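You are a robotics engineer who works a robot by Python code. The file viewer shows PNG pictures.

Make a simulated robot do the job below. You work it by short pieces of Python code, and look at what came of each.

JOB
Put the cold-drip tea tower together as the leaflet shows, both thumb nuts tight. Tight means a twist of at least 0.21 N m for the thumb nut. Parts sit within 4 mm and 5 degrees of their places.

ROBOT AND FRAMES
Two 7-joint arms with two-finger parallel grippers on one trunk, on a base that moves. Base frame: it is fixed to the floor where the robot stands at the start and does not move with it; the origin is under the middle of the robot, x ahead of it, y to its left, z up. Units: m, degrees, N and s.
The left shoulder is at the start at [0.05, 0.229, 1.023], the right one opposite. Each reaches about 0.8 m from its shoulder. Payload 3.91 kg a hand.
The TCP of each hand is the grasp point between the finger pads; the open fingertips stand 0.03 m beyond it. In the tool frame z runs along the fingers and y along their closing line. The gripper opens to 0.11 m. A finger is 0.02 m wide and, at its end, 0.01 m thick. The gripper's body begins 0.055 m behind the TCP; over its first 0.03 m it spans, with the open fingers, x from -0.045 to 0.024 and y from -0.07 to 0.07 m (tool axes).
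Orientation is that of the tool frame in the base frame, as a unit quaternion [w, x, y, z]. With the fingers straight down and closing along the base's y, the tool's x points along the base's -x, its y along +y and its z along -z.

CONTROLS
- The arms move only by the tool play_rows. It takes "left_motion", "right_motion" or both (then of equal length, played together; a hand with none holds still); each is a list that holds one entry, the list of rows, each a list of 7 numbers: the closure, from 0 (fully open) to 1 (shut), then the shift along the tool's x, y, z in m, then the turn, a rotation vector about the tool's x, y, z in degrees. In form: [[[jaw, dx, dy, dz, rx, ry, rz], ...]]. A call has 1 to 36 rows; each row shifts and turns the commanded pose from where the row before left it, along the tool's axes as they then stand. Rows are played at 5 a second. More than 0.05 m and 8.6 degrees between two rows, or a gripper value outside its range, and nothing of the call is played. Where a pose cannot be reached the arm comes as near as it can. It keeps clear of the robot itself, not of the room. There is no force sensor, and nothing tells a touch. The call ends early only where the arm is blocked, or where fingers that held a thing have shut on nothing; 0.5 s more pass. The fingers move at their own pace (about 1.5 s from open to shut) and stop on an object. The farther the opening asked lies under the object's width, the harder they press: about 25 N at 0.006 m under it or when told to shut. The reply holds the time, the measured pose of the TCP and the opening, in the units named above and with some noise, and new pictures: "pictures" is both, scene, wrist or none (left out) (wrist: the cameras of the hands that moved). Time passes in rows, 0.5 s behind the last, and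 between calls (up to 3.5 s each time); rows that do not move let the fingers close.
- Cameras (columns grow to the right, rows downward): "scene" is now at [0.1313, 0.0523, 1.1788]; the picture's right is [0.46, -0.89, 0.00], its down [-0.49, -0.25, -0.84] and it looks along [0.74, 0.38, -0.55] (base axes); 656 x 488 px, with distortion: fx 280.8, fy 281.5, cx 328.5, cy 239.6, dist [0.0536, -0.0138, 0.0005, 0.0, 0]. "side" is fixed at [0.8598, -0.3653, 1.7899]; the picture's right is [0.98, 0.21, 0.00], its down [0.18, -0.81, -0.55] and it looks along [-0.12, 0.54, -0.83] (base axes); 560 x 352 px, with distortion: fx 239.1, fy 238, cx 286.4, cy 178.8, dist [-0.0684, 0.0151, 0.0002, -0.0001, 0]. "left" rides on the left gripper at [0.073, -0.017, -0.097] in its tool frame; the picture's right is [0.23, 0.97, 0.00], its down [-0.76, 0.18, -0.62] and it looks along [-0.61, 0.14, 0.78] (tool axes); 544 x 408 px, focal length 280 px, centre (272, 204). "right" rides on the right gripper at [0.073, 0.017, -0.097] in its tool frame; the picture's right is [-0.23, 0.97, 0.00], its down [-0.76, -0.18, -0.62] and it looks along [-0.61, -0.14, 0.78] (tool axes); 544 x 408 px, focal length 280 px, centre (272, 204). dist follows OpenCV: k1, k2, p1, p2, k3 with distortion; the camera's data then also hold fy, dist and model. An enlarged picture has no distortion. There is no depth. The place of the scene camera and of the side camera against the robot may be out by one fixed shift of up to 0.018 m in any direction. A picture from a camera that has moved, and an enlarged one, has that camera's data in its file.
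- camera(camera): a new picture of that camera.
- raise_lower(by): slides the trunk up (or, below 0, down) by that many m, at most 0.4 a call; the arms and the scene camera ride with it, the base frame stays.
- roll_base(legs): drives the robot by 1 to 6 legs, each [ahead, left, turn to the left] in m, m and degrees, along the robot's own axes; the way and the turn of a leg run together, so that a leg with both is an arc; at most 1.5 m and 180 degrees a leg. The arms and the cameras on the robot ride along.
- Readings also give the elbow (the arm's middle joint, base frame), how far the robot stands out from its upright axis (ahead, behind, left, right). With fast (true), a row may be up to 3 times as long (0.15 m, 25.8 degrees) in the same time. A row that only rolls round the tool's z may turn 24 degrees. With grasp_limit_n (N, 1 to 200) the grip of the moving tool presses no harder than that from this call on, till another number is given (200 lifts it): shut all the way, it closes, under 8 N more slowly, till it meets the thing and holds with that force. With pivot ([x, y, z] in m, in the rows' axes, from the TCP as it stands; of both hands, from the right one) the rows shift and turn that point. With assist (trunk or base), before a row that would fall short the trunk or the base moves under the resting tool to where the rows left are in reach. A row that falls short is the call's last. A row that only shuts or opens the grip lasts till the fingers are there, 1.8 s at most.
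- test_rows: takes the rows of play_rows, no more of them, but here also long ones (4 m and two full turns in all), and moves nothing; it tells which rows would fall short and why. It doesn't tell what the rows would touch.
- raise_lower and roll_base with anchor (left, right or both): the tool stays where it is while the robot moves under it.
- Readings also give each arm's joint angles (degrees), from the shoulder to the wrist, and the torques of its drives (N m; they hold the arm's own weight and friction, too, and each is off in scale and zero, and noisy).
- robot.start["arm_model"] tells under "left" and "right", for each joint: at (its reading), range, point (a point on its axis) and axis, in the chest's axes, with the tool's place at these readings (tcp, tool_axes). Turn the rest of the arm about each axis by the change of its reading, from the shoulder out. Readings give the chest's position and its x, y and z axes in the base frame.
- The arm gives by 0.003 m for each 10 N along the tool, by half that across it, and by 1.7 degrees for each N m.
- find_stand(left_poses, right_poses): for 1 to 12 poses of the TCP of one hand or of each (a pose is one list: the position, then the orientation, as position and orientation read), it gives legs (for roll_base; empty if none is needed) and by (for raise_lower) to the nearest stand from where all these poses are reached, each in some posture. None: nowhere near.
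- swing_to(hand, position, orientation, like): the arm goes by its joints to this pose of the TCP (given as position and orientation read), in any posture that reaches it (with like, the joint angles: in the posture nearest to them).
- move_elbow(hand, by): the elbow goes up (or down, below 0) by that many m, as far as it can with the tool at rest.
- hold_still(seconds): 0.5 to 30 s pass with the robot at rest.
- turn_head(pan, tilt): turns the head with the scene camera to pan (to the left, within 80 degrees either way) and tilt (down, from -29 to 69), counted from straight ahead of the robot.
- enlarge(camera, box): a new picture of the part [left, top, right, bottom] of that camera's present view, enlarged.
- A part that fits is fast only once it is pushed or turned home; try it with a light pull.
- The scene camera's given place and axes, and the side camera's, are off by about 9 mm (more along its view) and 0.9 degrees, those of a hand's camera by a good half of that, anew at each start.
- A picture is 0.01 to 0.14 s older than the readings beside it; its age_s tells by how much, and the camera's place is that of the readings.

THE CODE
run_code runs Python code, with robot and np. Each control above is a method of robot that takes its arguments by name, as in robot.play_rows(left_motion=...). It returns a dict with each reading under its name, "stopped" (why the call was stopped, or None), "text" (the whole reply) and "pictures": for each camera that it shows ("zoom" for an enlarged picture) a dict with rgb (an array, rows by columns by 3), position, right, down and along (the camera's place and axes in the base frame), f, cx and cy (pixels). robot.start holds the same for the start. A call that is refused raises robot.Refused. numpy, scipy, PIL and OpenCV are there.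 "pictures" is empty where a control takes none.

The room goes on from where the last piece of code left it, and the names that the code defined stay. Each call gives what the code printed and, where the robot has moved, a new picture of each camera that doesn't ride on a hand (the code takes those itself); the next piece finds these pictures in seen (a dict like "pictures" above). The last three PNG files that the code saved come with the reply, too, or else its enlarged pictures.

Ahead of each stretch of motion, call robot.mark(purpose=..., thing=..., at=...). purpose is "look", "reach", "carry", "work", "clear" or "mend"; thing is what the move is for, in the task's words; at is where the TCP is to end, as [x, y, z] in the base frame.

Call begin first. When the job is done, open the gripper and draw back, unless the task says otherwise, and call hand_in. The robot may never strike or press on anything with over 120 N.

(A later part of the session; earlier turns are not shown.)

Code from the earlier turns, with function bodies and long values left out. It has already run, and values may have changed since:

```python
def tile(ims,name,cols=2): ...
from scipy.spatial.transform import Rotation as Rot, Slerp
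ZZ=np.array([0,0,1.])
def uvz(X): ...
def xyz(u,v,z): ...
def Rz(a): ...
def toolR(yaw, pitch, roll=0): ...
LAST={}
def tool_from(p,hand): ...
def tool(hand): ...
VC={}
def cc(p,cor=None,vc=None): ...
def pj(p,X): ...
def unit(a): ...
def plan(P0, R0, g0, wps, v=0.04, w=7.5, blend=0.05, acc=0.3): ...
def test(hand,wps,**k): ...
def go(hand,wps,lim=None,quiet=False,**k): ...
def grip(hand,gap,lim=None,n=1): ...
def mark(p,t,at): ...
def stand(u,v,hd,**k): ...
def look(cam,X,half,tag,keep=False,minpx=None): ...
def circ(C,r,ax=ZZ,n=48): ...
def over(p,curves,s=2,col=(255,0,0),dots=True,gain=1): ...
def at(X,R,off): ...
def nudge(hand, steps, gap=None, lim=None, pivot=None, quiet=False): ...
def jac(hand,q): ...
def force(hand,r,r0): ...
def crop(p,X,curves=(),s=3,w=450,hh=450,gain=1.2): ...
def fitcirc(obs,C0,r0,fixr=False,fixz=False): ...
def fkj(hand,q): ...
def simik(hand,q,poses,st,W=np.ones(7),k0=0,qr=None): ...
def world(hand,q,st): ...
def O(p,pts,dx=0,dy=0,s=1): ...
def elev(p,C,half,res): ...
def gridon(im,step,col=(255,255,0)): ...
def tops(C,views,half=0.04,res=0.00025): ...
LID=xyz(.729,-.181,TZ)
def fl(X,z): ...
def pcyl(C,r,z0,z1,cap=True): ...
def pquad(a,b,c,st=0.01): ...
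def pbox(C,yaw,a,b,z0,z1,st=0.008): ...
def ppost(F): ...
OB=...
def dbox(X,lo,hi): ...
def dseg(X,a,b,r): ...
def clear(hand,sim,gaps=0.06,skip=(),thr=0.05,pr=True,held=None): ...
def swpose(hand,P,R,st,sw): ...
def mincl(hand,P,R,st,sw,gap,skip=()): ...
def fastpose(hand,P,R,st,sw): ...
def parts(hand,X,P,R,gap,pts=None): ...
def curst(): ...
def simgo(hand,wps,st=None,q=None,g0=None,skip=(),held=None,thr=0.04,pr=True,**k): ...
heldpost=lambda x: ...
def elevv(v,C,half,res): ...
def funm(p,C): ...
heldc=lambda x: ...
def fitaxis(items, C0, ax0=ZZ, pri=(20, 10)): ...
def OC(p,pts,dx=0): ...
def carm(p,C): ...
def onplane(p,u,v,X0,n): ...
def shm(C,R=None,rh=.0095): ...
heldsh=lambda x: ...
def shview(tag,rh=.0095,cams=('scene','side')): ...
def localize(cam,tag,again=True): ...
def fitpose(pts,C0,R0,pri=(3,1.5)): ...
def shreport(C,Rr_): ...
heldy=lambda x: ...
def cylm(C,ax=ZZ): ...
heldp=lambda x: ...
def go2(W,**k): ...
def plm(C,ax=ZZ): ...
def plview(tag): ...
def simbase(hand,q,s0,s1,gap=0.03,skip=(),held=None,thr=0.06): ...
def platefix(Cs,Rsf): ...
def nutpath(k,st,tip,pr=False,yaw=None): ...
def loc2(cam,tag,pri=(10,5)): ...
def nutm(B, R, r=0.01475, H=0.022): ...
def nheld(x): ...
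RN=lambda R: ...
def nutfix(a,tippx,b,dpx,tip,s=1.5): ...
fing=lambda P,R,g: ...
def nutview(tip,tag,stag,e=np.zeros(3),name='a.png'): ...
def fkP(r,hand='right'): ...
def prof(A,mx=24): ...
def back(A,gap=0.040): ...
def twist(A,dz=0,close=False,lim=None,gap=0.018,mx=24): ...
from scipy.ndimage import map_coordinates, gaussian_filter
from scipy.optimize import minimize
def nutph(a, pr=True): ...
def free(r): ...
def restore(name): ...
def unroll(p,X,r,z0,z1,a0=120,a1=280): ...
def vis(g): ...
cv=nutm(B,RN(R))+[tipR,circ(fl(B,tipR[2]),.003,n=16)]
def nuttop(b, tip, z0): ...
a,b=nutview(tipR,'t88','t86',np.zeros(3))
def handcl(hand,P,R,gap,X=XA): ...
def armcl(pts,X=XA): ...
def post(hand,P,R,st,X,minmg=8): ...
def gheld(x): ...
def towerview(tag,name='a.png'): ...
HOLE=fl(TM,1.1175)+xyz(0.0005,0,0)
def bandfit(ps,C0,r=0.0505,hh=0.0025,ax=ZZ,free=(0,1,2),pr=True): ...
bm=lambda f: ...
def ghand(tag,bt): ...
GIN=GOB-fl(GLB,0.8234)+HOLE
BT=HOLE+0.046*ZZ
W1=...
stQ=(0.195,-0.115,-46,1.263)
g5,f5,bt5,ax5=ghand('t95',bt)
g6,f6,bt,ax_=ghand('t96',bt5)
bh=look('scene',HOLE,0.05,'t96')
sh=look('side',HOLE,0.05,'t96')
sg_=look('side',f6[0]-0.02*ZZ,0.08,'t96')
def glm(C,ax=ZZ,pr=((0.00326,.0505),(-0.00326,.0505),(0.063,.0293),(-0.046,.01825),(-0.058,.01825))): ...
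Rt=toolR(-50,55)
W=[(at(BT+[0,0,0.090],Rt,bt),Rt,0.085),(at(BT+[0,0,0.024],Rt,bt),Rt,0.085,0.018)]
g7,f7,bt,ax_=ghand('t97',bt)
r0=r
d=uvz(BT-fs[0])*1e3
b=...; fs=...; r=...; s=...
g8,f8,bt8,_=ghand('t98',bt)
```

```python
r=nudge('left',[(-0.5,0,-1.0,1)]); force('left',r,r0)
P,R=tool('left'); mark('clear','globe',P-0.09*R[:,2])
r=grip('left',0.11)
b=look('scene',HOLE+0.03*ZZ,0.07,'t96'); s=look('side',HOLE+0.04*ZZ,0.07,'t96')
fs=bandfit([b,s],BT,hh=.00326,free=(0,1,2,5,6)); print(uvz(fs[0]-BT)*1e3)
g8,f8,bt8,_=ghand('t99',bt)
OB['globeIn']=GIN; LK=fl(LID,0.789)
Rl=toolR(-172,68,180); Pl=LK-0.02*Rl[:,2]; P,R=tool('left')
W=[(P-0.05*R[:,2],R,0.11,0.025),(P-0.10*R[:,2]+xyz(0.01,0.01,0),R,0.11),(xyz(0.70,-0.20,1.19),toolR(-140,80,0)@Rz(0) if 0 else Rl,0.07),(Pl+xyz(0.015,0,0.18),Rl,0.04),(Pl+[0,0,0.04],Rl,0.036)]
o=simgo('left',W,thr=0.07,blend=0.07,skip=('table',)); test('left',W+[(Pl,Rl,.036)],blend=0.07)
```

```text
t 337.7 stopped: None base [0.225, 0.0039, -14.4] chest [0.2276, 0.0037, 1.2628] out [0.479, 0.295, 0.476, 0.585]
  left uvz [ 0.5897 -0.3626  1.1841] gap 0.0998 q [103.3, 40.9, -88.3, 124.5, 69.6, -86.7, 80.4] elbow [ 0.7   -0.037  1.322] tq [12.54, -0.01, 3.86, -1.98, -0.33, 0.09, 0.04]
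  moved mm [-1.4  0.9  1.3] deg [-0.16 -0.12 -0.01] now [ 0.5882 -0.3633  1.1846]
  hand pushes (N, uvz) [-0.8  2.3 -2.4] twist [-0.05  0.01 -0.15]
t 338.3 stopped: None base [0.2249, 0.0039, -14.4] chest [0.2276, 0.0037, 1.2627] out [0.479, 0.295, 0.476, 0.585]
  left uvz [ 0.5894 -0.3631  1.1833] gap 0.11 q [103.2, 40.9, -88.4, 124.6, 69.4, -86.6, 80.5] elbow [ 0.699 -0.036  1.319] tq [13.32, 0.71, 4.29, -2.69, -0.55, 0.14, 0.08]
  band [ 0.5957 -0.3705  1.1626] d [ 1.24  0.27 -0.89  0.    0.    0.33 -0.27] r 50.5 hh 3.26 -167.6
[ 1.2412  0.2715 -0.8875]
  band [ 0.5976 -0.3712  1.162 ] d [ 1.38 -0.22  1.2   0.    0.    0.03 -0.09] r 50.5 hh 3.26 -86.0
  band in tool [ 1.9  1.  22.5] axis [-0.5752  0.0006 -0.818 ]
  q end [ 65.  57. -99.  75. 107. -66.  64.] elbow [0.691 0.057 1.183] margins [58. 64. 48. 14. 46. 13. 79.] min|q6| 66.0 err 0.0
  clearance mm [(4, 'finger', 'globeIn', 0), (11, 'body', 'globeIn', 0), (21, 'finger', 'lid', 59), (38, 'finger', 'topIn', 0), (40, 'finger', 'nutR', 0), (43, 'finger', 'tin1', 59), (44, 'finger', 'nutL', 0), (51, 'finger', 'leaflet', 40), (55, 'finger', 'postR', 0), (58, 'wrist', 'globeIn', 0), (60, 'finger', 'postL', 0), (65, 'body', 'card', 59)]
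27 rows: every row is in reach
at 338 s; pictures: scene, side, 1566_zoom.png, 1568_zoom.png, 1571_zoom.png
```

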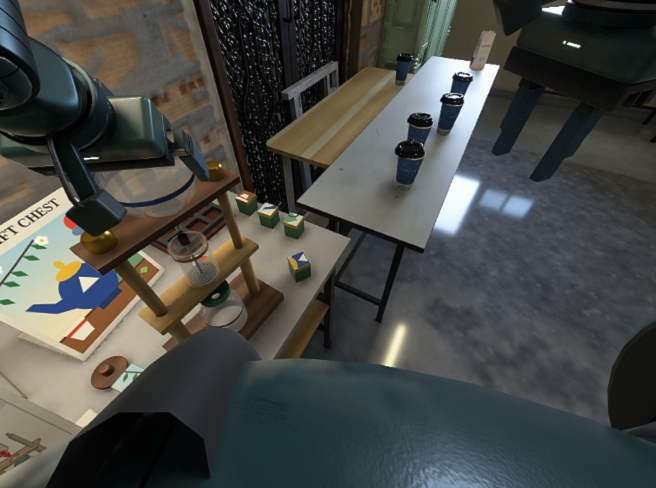

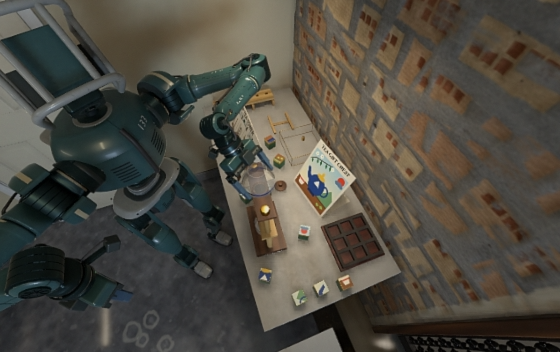

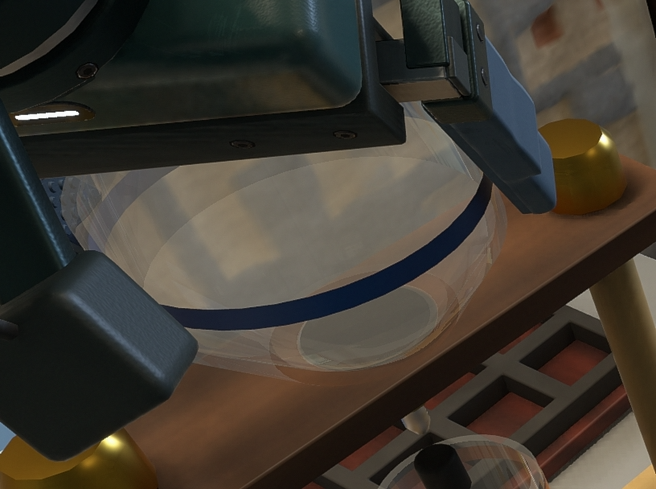

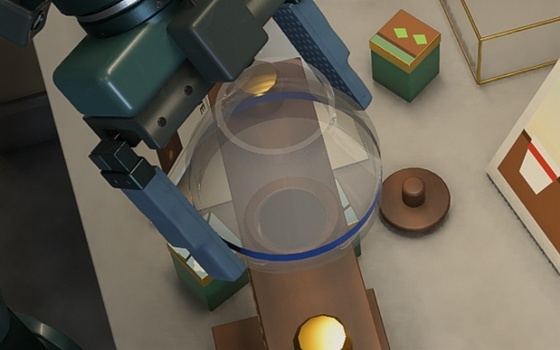

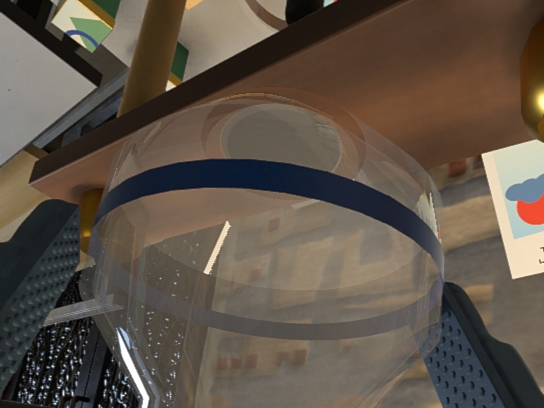

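```python
W=[(P-0.05*R[:,2]+0.001*R[:,1],R,0.11,0.025),(P-0.115*R[:,2]+0.001*R[:,1],R,0.11),(xyz(0.705,-0.195,1.21),Rl,0.07),(Pl+xyz(0.02,0,0.18),Rl,0.04),(Pl+[0,0,0.04],Rl,0.036)]
o=simgo('left',W,thr=0.07,blend=0.07,skip=('table',),pr=False); gp=[x[2] for x in plan(*world('left',LAST['left_joint angles'],curst()),0.11,[w[:3] for w in W],blend=0.07,v=0.012,w=4)]
cg=[round(min(v.min() for v in parts('left',GIN,x[2],x[3],g,x[1]).values())*1e3) for x,g in zip(o,gp)]; print(cg)
cl=clear('left',o[10:],gp[10:],('table','lid'),0.07)
assert cl[0][0]>=25
mark('reach','lid',Pl)
r=go('left',W,blend=0.07)
localize('left','t100')
a=look('left',fl(LID,0.78),0.05,'t100'); b=look('scene',fl(LID,0.80),0.05,'t96'); s=look('side',fl(LID,0.80),0.05,'t96'); P,R=tool_from(a,'left')
def lidm(C,ax=ZZ): return [circ(C+(z-0.772)*ax,r_,ax,n) for z,r_,n in((0.772,.0305,48),(0.772,.01,20),(0.797,.008,16))]
cv=lidm(fl(LID,0.772))+fing(P,R,0.036)
tile([over(q_,cv,s=1.5,gain=1.2) for q_ in(a,b,s)],'a.png')
```

```text
[4, 4, 5, 4, 8, 15, 25, 31, 35, 40, 40, 36, 31, 25, 20, 16, 13, 14, 19, 28, 35, 40, 44, 50, 56, 63, 71, 78, 86, 93, 100, 108, 114, 120, 125, 129, 133, 131, 129, 128, 127, 126, 125, 126, 127, 129, 130, 132, 133, 136, 139, 143, 148, 153, 158, 164, 171, 178, 186, 194, 200, 204, 205]
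  clearance mm [(13, 'finger', 'globeIn', 6), (43, 'finger', 'tin1', 52), (56, 'finger', 'leaflet', 32), (65, 'body', 'card', 52), (70, 'finger', 'nutL', 14)]
Traceback (most recent call last):
  File "code152", line 6, in <module>
    assert cl[0][0]>=25
           ^^^^^^^^^^^^
AssertionError
at 338 s; pictures: none, as the robot has not moved
```

```python
Rm=Slerp([0,1],Rot.from_matrix([R,Rl]))(0.35).as_matrix()
W=[(P-0.05*R[:,2]+0.001*R[:,1],R,0.11,0.025),(P-0.10*R[:,2]+0.001*R[:,1],R,0.11),(xyz(0.61,-0.235,1.255),Rm,0.085),(xyz(0.73,-0.195,1.16),Rl,0.055),(Pl+xyz(0.02,0,0.18),Rl,0.04),(Pl+[0,0,0.04],Rl,0.036)]
o=simgo('left',W,thr=0.07,blend=0.07,skip=('table',)); gp=[x[2] for x in plan(*world('left',LAST['left_joint angles'],curst()),0.11,[w[:3] for w in W],blend=0.07,v=0.012,w=4)]
cg=[round(min(v.min() for v in parts('left',GIN,x[2],x[3],0.11,x[1]).values())*1e3) for x,g in zip(o,gp)]; print(cg)
cl=clear('left',o[9:],gp[9:],('table','lid'),0.07)
assert cl[0][0]>=25
mark('reach','lid',Pl)
r=go('left',W,blend=0.07)
localize('left','t100')
a=look('left',fl(LID,0.78),0.05,'t100'); b=look('scene',fl(LID,0.80),0.05,'t96'); s=look('side',fl(LID,0.80),0.05,'t96'); P,R=tool_from(a,'left')
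def lidm(C,ax=ZZ): return [circ(C+(z-0.772)*ax,r_,ax,n) for z,r_,n in((0.772,.0305,48),(0.772,.01,20),(0.797,.008,16))]
cv=lidm(fl(LID,0.772))+fing(P,R,0.036)
tile([over(q_,cv,s=1.5,gain=1.2) for q_ in(a,b,s)],'a.png')
```

```text
q end [ 65.  57. -99.  75. 107. -66.  64.] elbow [0.691 0.057 1.183] margins [57. 64. 48. 15. 48. 14. 85.] min|q6| 66.0 err 0.0
  clearance mm [(4, 'finger', 'globeIn', 0), (11, 'body', 'globeIn', 0), (21, 'finger', 'lid', 58), (38, 'finger', 'topIn', 0), (40, 'finger', 'nutR', 0), (43, 'finger', 'tin1', 58), (44, 'finger', 'nutL', 0), (55, 'finger', 'postR', 0), (58, 'wrist', 'globeIn', 0), (60, 'finger', 'postL', 0), (62, 'finger', 'leaflet', 39), (65, 'body', 'card', 58)]
[4, 4, 5, 4, 8, 15, 25, 31, 34, 34, 31, 27, 25, 25, 24, 26, 29, 34, 41, 43, 43, 44, 47, 53, 60, 67, 75, 84, 92, 100, 109, 115, 122, 129, 132, 131, 130, 128, 127, 128, 129, 130, 132, 132, 134, 137, 140, 144, 148, 153, 159, 165, 171, 178, 186, 194, 200, 204, 205]
  clearance mm [(25, 'finger', 'globeIn', 3), (43, 'finger', 'tin1', 49), (59, 'finger', 'nutL', 14), (62, 'finger', 'leaflet', 30), (65, 'body', 'card', 49), (65, 'finger', 'topIn', 16)]
25 rows: every row is in reach
t 343.8 stopped: None base [0.2249, 0.0039, -14.4] chest [0.2276, 0.0036, 1.2634] out [0.503, 0.295, 0.541, 0.585]
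  left uvz [ 0.7336 -0.1792  0.8483] gap 0.0348 q [65.1, 57.7, -98.2, 76.4, 106.2, -65.9, 65.0] elbow [0.69  0.057 1.185] tq [12.6, 2.72, 3.63, -0.71, 0.17, -0.07, 0.08]
  at [ 0.7342 -0.1786  0.8489] err mm [-2.2  1.4  1.3] deg [-0.07 -0.18 -0.02]
('left', 't100') 0; 
few landmarks 0
at 344 s; pictures: scene, side, a.png
```

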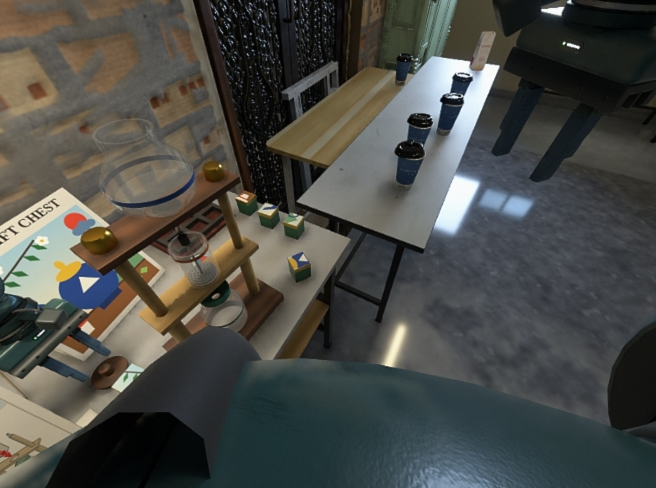

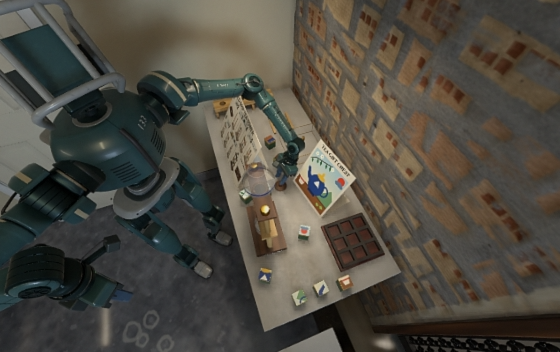

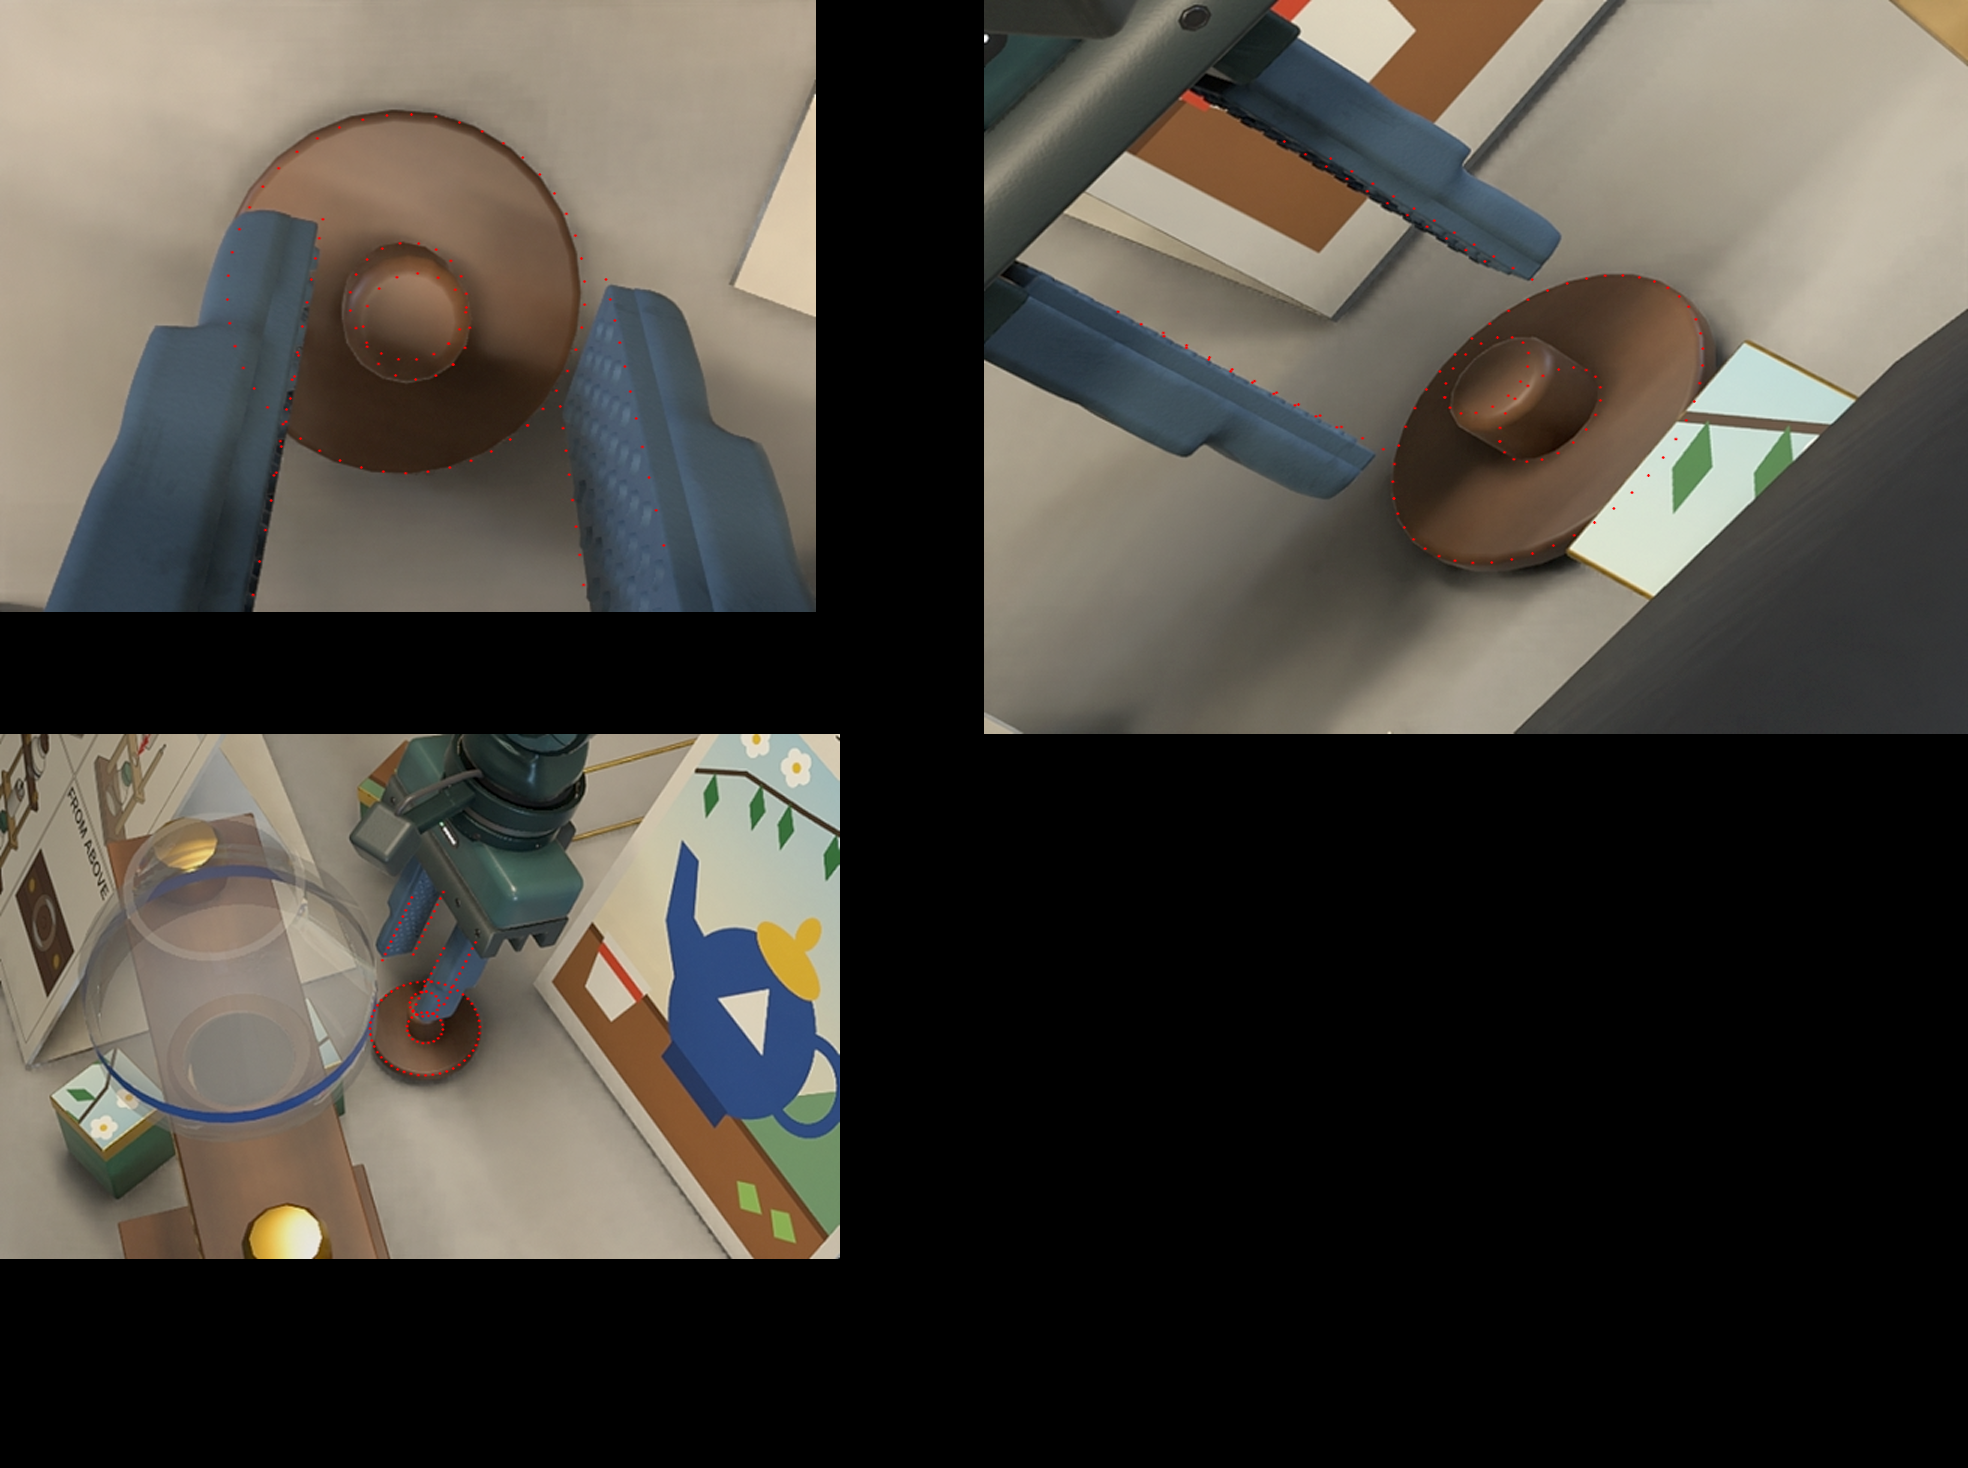

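```python
Pl=fl(LID,0.7868)-0.02*Rl[:,2]; d=uvz(Pl-P)*1e3+[0,-0.5,0]; print(d)
r=nudge('left',[(d[0],d[1],-22,2),(0,0,d[2]+22+4,2),(0,0,-4,1)])
a=look('left',fl(LID,0.78),0.045,'t101'); b=look('scene',fl(LID,0.79),0.04,'t96'); P,R=tool_from(a,'left')
cv=lidm(fl(LID,0.772))+fing(P,R,0.036)+[P+0.02*R[:,2]]
tile([over(q_,cv,s=1.5,gain=1.3) for q_ in(a,b)],'a.png')
```

```text
[  2.2454  -1.883  -43.5099]
t 345.0 stopped: None base [0.2249, 0.0039, -14.4] chest [0.2276, 0.0037, 1.2634] out [0.504, 0.295, 0.525, 0.585]
  left uvz [ 0.7357 -0.1819  0.8057] gap 0.0348 q [60.0, 52.6, -97.5, 68.0, 107.1, -63.0, 60.6] elbow [0.686 0.038 1.158] tq [13.45, 3.38, 3.69, -0.54, 0.19, 0.01, 0.16]
  moved mm [  1.9  -2.4 -42.9] deg [-0.05 -0.05  0.06] now [ 0.7361 -0.181   0.806 ]
at 345 s; pictures: scene, side, a.png
```

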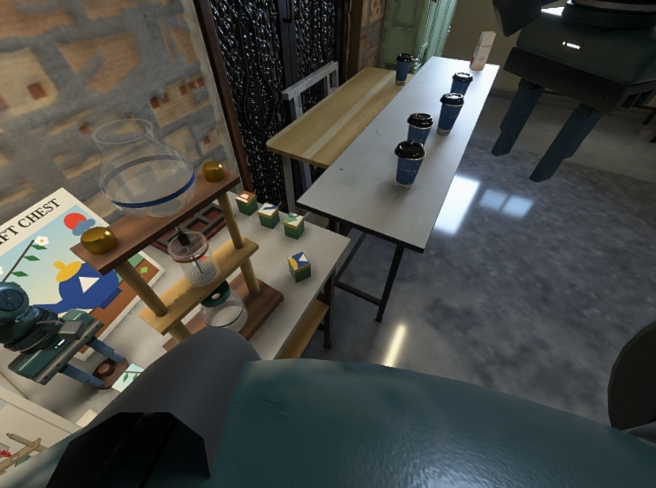

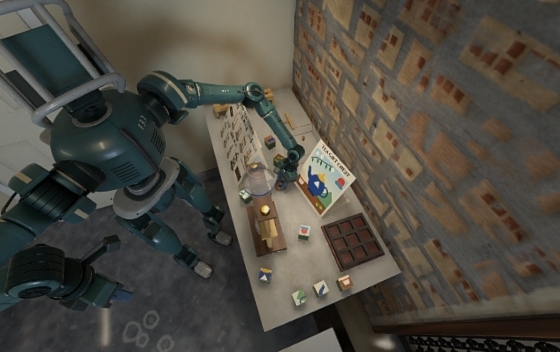

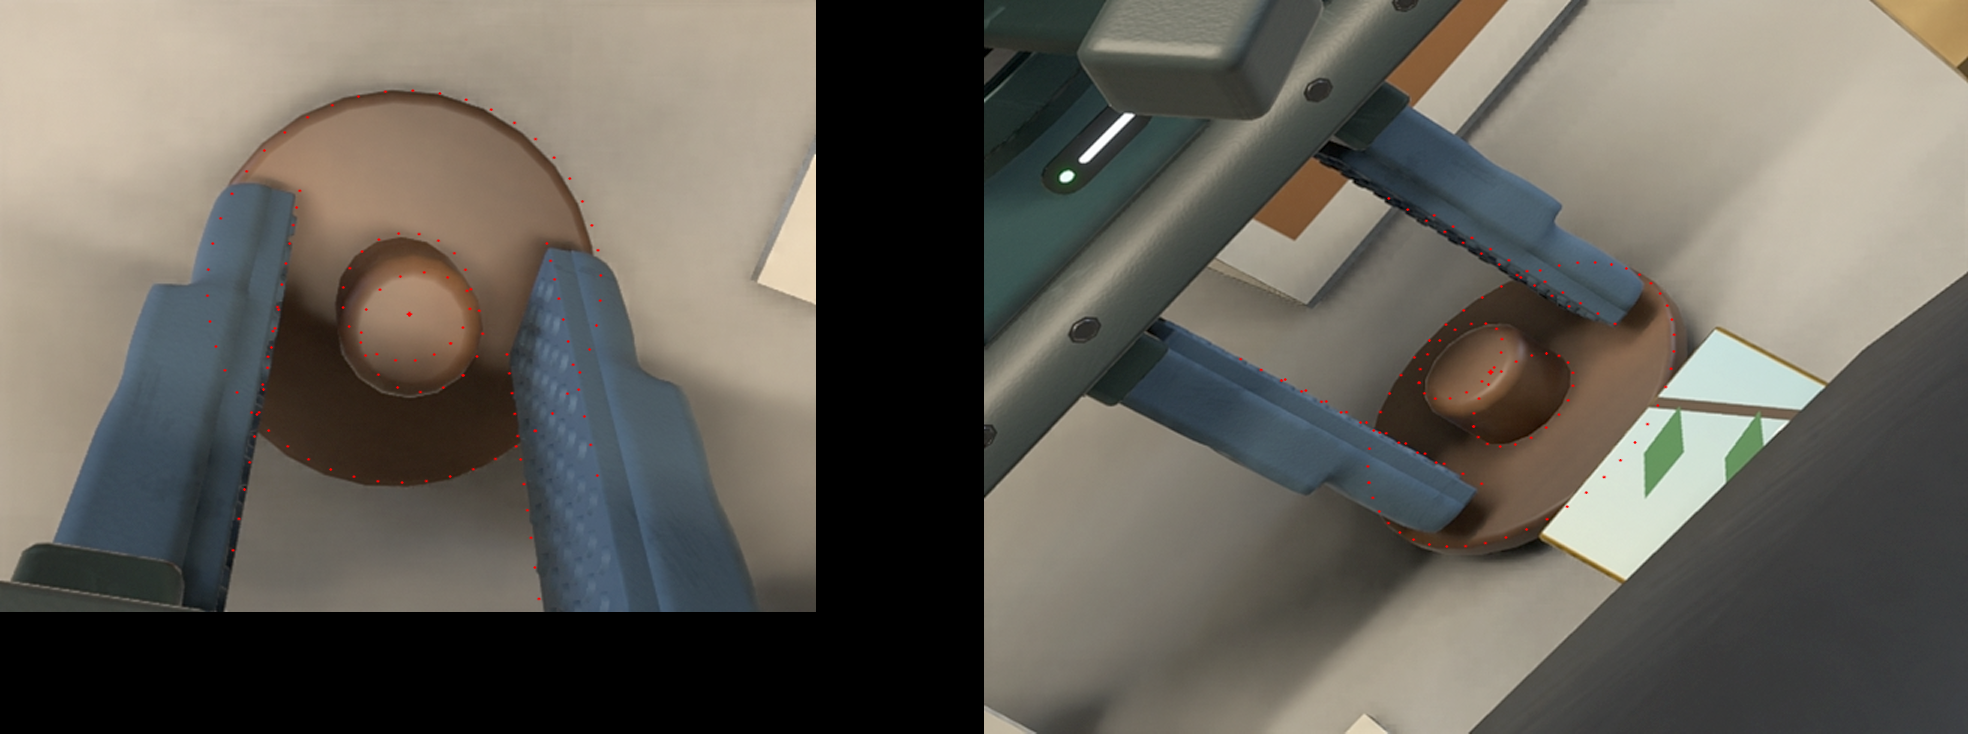

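```python
r=grip('left',0.010)
a=look('left',fl(LID,0.78),0.045,'t102'); P,R=tool_from(a,'left')
b=look('scene',BT+0.02*ZZ,0.075,'t96'); s=look('side',BT+0.02*ZZ,0.07,'t96')
fs=bandfit([b,s],BT,hh=.00326,free=(0,1,2,5,6)); NECK=fs[0]+0.063*fs[3]; print(uvz(NECK))
def edgefit(ps,C0,rs,ax=ZZ,free=(0,1),pr=True,sgs=(3,1.5,0.8)):
    # fits circles (dz, r) round one axis to edges
    qs=[cc(p) for p in ps]; x=np.zeros(6); free=list(free)
    model=lambda x:(C0+xyz(*x[:3])/1e3,x[3]/1e3,unit(ax+xyz(x[4],x[5],0)*np.pi/180))
    for sg in sgs:
        gs_=[gaussian_filter(np.sqrt(p['rgb'].astype(float)),(sg,sg,0)) for p in ps]
        def sc(y):
            x[free]=y; C,dr,a_=model(x); t_=0
            for q,g in zip(qs,gs_):
                for dz,r_ in rs:
                    e=pj(q,circ(C+dz*a_,r_+dr,a_,120)); t=np.gradient(e,axis=0); n=np.stack([-t[:,1],t[:,0]],1); n*=sg/np.linalg.norm(n,axis=1)[:,None]
                    f=lambda uv:np.stack([map_coordinates(g[...,c],uv[:,::-1].T,order=1,mode='nearest') for c in range(3)],-1)
                    t_+=np.sqrt(np.linalg.norm(f(e+n)-f(e-n),axis=1)).mean()
            return -t_
        s_=minimize(sc,x[free],method='Nelder-Mead',options=dict(initial_simplex=x[free]+np.r_[np.zeros((1,len(free))),np.eye(len(free))*.3],xatol=.02,fatol=1e-4)); x[free]=s_.x
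    C,dr,a_=model(x)
    if pr: print('  circle',uvz(C),'d',x.round(2),round(s_.fun,2))
    return C,dr,a_
Cl,dr,_=edgefit([a],fl(LID,0.770),[(0,.0305)],free=(0,1,3)); LR=.0305+dr; lt=(Cl-P)@R; lax=R.T@ZZ; print(lt*1e3)
bn=look('scene',NECK,0.04,'t96')
tile([over(a,[circ(Cl,LR)],s=1.5,gain=1.3),over(bn,[circ(NECK,.0293),circ(NECK,.0255)],s=1.5,gain=1.3),over(s,[circ(NECK,.0293),circ(NECK,.0255)],s=1.5)],'a.png')
def lheld(x):
    y=x-lt; z=y@lax; rr=np.linalg.norm(y-z[:,None]*lax,axis=1); return np.hypot(np.maximum(rr-.031,0),np.maximum(abs(z+.004)-.007,0))
OB.pop('lid',None)
for yw in(-172,-150):
    Rl2=Rz(yw+172)@R
    W=[(P+[0,0,0.06],R,0.010),(P+xyz(0.02,0,0.2),R,0.010),(at(xyz(0.735,-0.24,1.27),Rl2,lt),Rl2,0.010),(at(NECK+0.045*ZZ,Rl2,lt),Rl2,0.010),(at(NECK+0.023*ZZ,Rl2,lt),Rl2,0.010,0.015)]
    o=simgo('left',W,thr=0.06,blend=0.08,skip=('table',),held=lheld)
```

```text
t 345.8 stopped: None base [0.2249, 0.0039, -14.4] chest [0.2276, 0.0037, 1.2634] out [0.504, 0.295, 0.525, 0.585]
  left uvz [ 0.7358 -0.182   0.8057] gap 0.0183 q [60.0, 52.6, -97.5, 68.1, 107.1, -63.0, 60.6] elbow [0.686 0.038 1.158] tq [13.43, 3.72, 3.06, -0.5, 0.26, -0.08, 0.14]
  band [ 0.5956 -0.3707  1.1628] d [ 1.15  0.04 -0.68  0.    0.    0.36  0.05] r 50.5 hh 3.26 -224.2
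[ 0.596  -0.3707  1.2258]
  circle [ 0.7301 -0.1818  0.77  ] d [ 1.13 -0.79  0.    0.83  0.    0.  ] -1.39
[-7.7248  0.1675 35.6404]
  q end [ 110.   32.  -84.   78.  125. -103.  110.] elbow [ 0.68  -0.077  1.357] margins [58. 54. 49. 56. 38.  0. 62.] min|q6| 63.0 err 0.0028
  clearance mm [(12, 'held', 'globeIn', 60), (27, 'finger', 'globeIn', 60), (27, 'held', 'tin1', 0), (42, 'finger', 'tin1', 0), (45, 'held', 'card', 0), (47, 'body', 'card', 0), (54, 'fore', 'leaflet', 0), (55, 'body', 'tin7', 0)]
  q end [109.  37. -82.  86. 121. -96. 133.] elbow [ 0.687 -0.053  1.351] margins [59. 59. 49. 55. 41.  6. 39.] min|q6| 63.0 err 0.0
  clearance mm [(12, 'held', 'globeIn', 60), (27, 'finger', 'globeIn', 60), (27, 'held', 'tin1', 0), (42, 'finger', 'tin1', 0), (45, 'held', 'card', 0), (47, 'body', 'card', 0), (54, 'fore', 'leaflet', 0), (55, 'body', 'tin7', 0)]
at 346 s; pictures: scene, side, a.png
```

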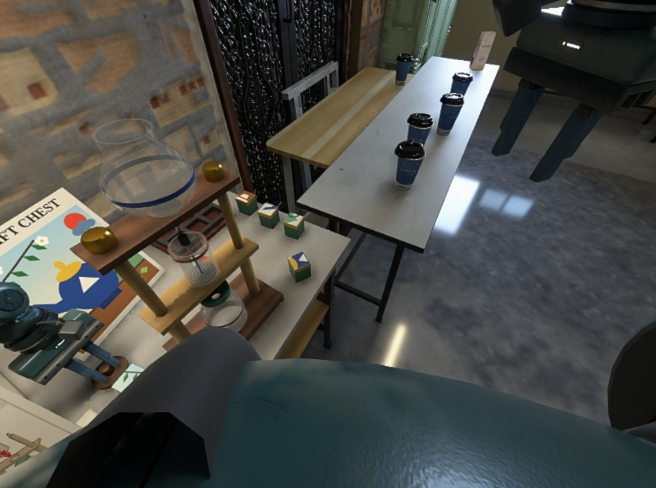

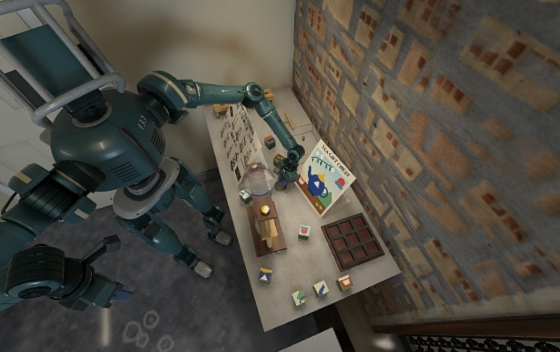

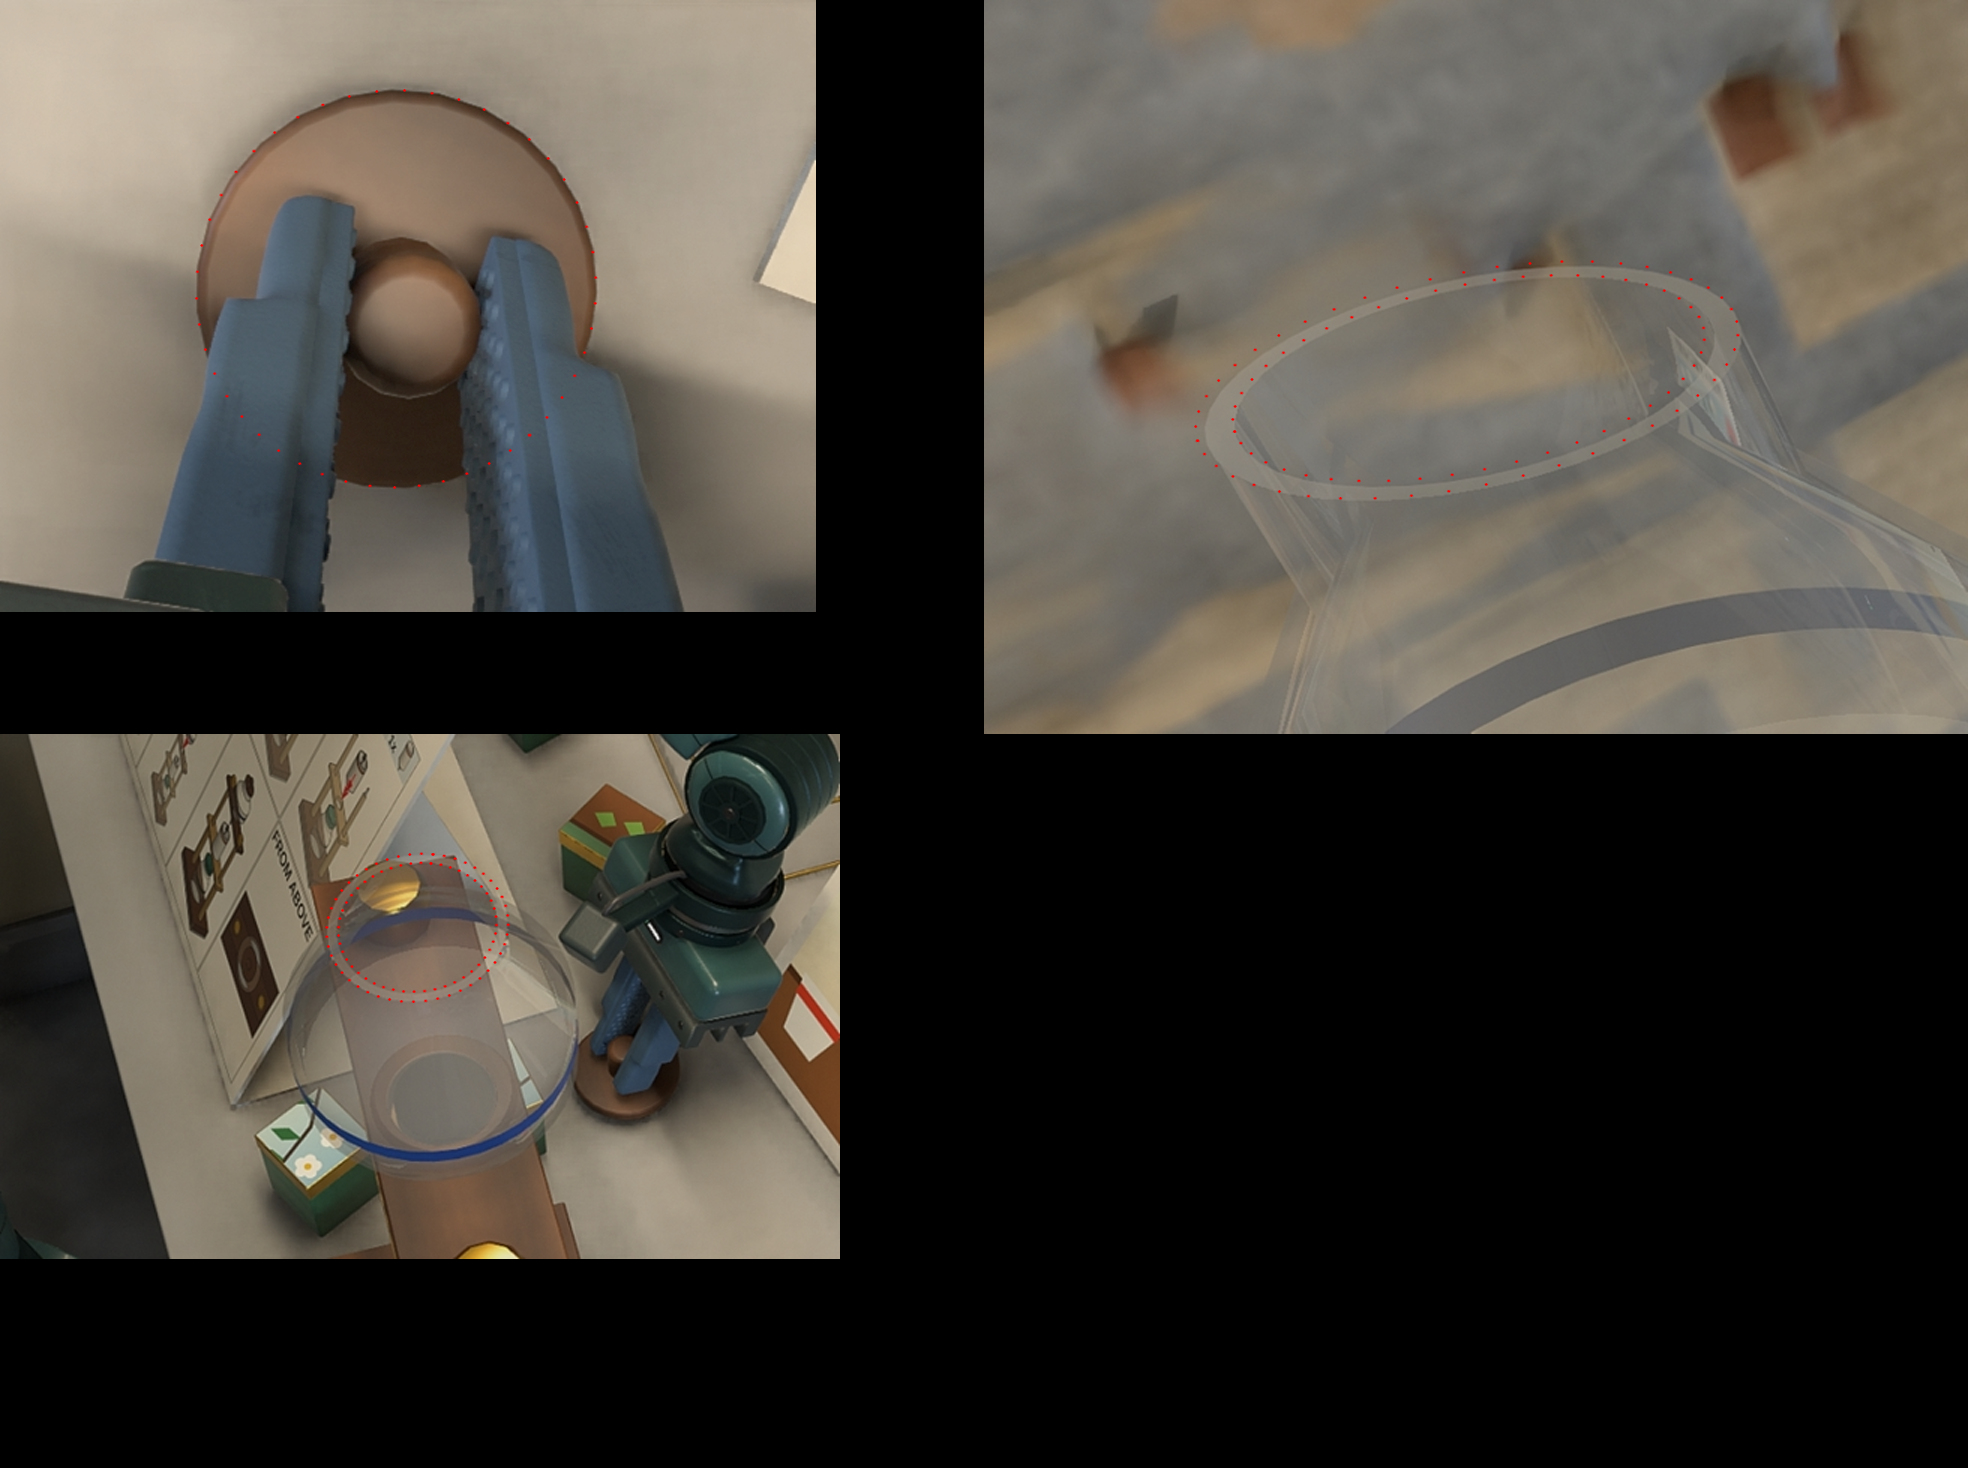

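```python
NECK,dr,_=edgefit([bn,s],NECK+xyz(0,-0.0006,-0.0003),[(0,.029),(0,.0258)],free=(0,1,2,3),sgs=(1.5,0.8))
Rl2=Rz(24)@R
W=[(P+[0,0,0.06],R,0.010),(P+xyz(0.02,0,0.2),R,0.010),(at(xyz(0.725,-0.30,1.245),Rl2,lt),Rl2,0.010),(at(NECK+0.055*ZZ,Rl2,lt),Rl2,0.010),(at(NECK+0.023*ZZ,Rl2,lt),Rl2,0.010,0.015)]
o=simgo('left',W,thr=0.06,blend=0.08,skip=('table',),held=lheld)
cg=[round(lheld((GIN-x[2])@x[3]).min()*1e3) for x in o]; print(cg[-20:]); assert min(cg[:-4])>=24 and abs(np.array([x[0][5] for x in o])).max()<110
mark('carry','lid',at(NECK+0.003*ZZ,Rl2,lt))
r=go('left',W,blend=0.08); r0=r
def lidview(tag):
    P,R=tool('left'); a=look('left',P+R@lt,0.05,tag); P,R=tool_from(a,'left'); Ch,_,_=edgefit([a],P+R@lt,[(0,LR)],ax=R@lax,free=(0,1)); print('  lid in hand',((Ch-P)@R*1e3).round(1))
    bn=look('scene',NECK+0.008*ZZ,0.04,'t96'); s=look('side',NECK,0.05,'t96')
    Cs,_,axs=edgefit([bn,s],Ch,[(0,LR)],free=(0,1,2,4,5),sgs=(5,3,1.5,0.8)); print('  neck - lid mm',uvz(NECK-Cs)*1e3,'by hand',uvz(NECK-Ch)*1e3)
    nk=[circ(NECK,.029),circ(NECK,.0258)]
    tile([over(a,[circ(Ch,LR)]+[c+Ch-Cs for c in bm(fs)],s=1.5,gain=1.3),over(bn,[circ(Cs,LR,axs)]+nk,s=1.5,gain=1.5),crop(s,NECK,[circ(Cs,LR,axs)]+nk,s=3,w=800,hh=700)],'a.png'); return a,bn,s,Ch,Cs
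a,bn,s,Ch,Cs=lidview('t103')
```

```text
circle [ 0.5957 -0.3709  1.2253] d [-0.37  0.4  -0.17  0.07  0.    0.  ] -3.7
  q end [109.  38. -82.  87. 121. -95. 135.] elbow [ 0.688 -0.051  1.352] margins [58. 59. 49. 56. 41. 12. 37.] min|q6| 63.0 err 0.0
  clearance mm [(11, 'held', 'globeIn', 58), (27, 'finger', 'globeIn', 58), (27, 'held', 'tin1', 0), (42, 'finger', 'tin1', 0), (45, 'held', 'card', 0), (47, 'body', 'card', 0), (54, 'fore', 'leaflet', 0), (55, 'body', 'tin7', 0)]
[77, 73, 69, 66, 63, 58, 49, 41, 34, 29, 29, 31, 34, 37, 40, 38, 27, 18, 13, 11]
21 rows: every row is in reach
t 350.4 stopped: None base [0.2249, 0.0039, -14.4] chest [0.2276, 0.0036, 1.2625] out [0.533, 0.295, 0.466, 0.585]
  left uvz [ 0.6043 -0.3708  1.2849] gap 0.0183 q [109.9, 36.9, -82.8, 85.5, 121.8, -95.3, 134.4] elbow [ 0.686 -0.058  1.355] tq [15.42, -0.31, 4.39, -3.05, 0.16, 0.29, 0.1]
  at [ 0.605  -0.3695  1.2843] err mm [ 4.2 -1.7 -0. ] deg [0.37 0.17 0.07]
  circle [ 0.5997 -0.3724  1.2483] d [-0.05 -0.04  0.    0.    0.    0.  ] -1.64
  lid in hand [-7.7  0.2 35.7]
  circle [ 0.5981 -0.3744  1.2506] d [-1.55 -1.99  2.23  0.   -0.   -1.7 ] -2.37
  neck - lid mm [ -2.4543   3.5559 -25.2254] by hand [ -4.0061   1.5666 -22.9956]
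at 350 s; pictures: scene, side, a.png
```

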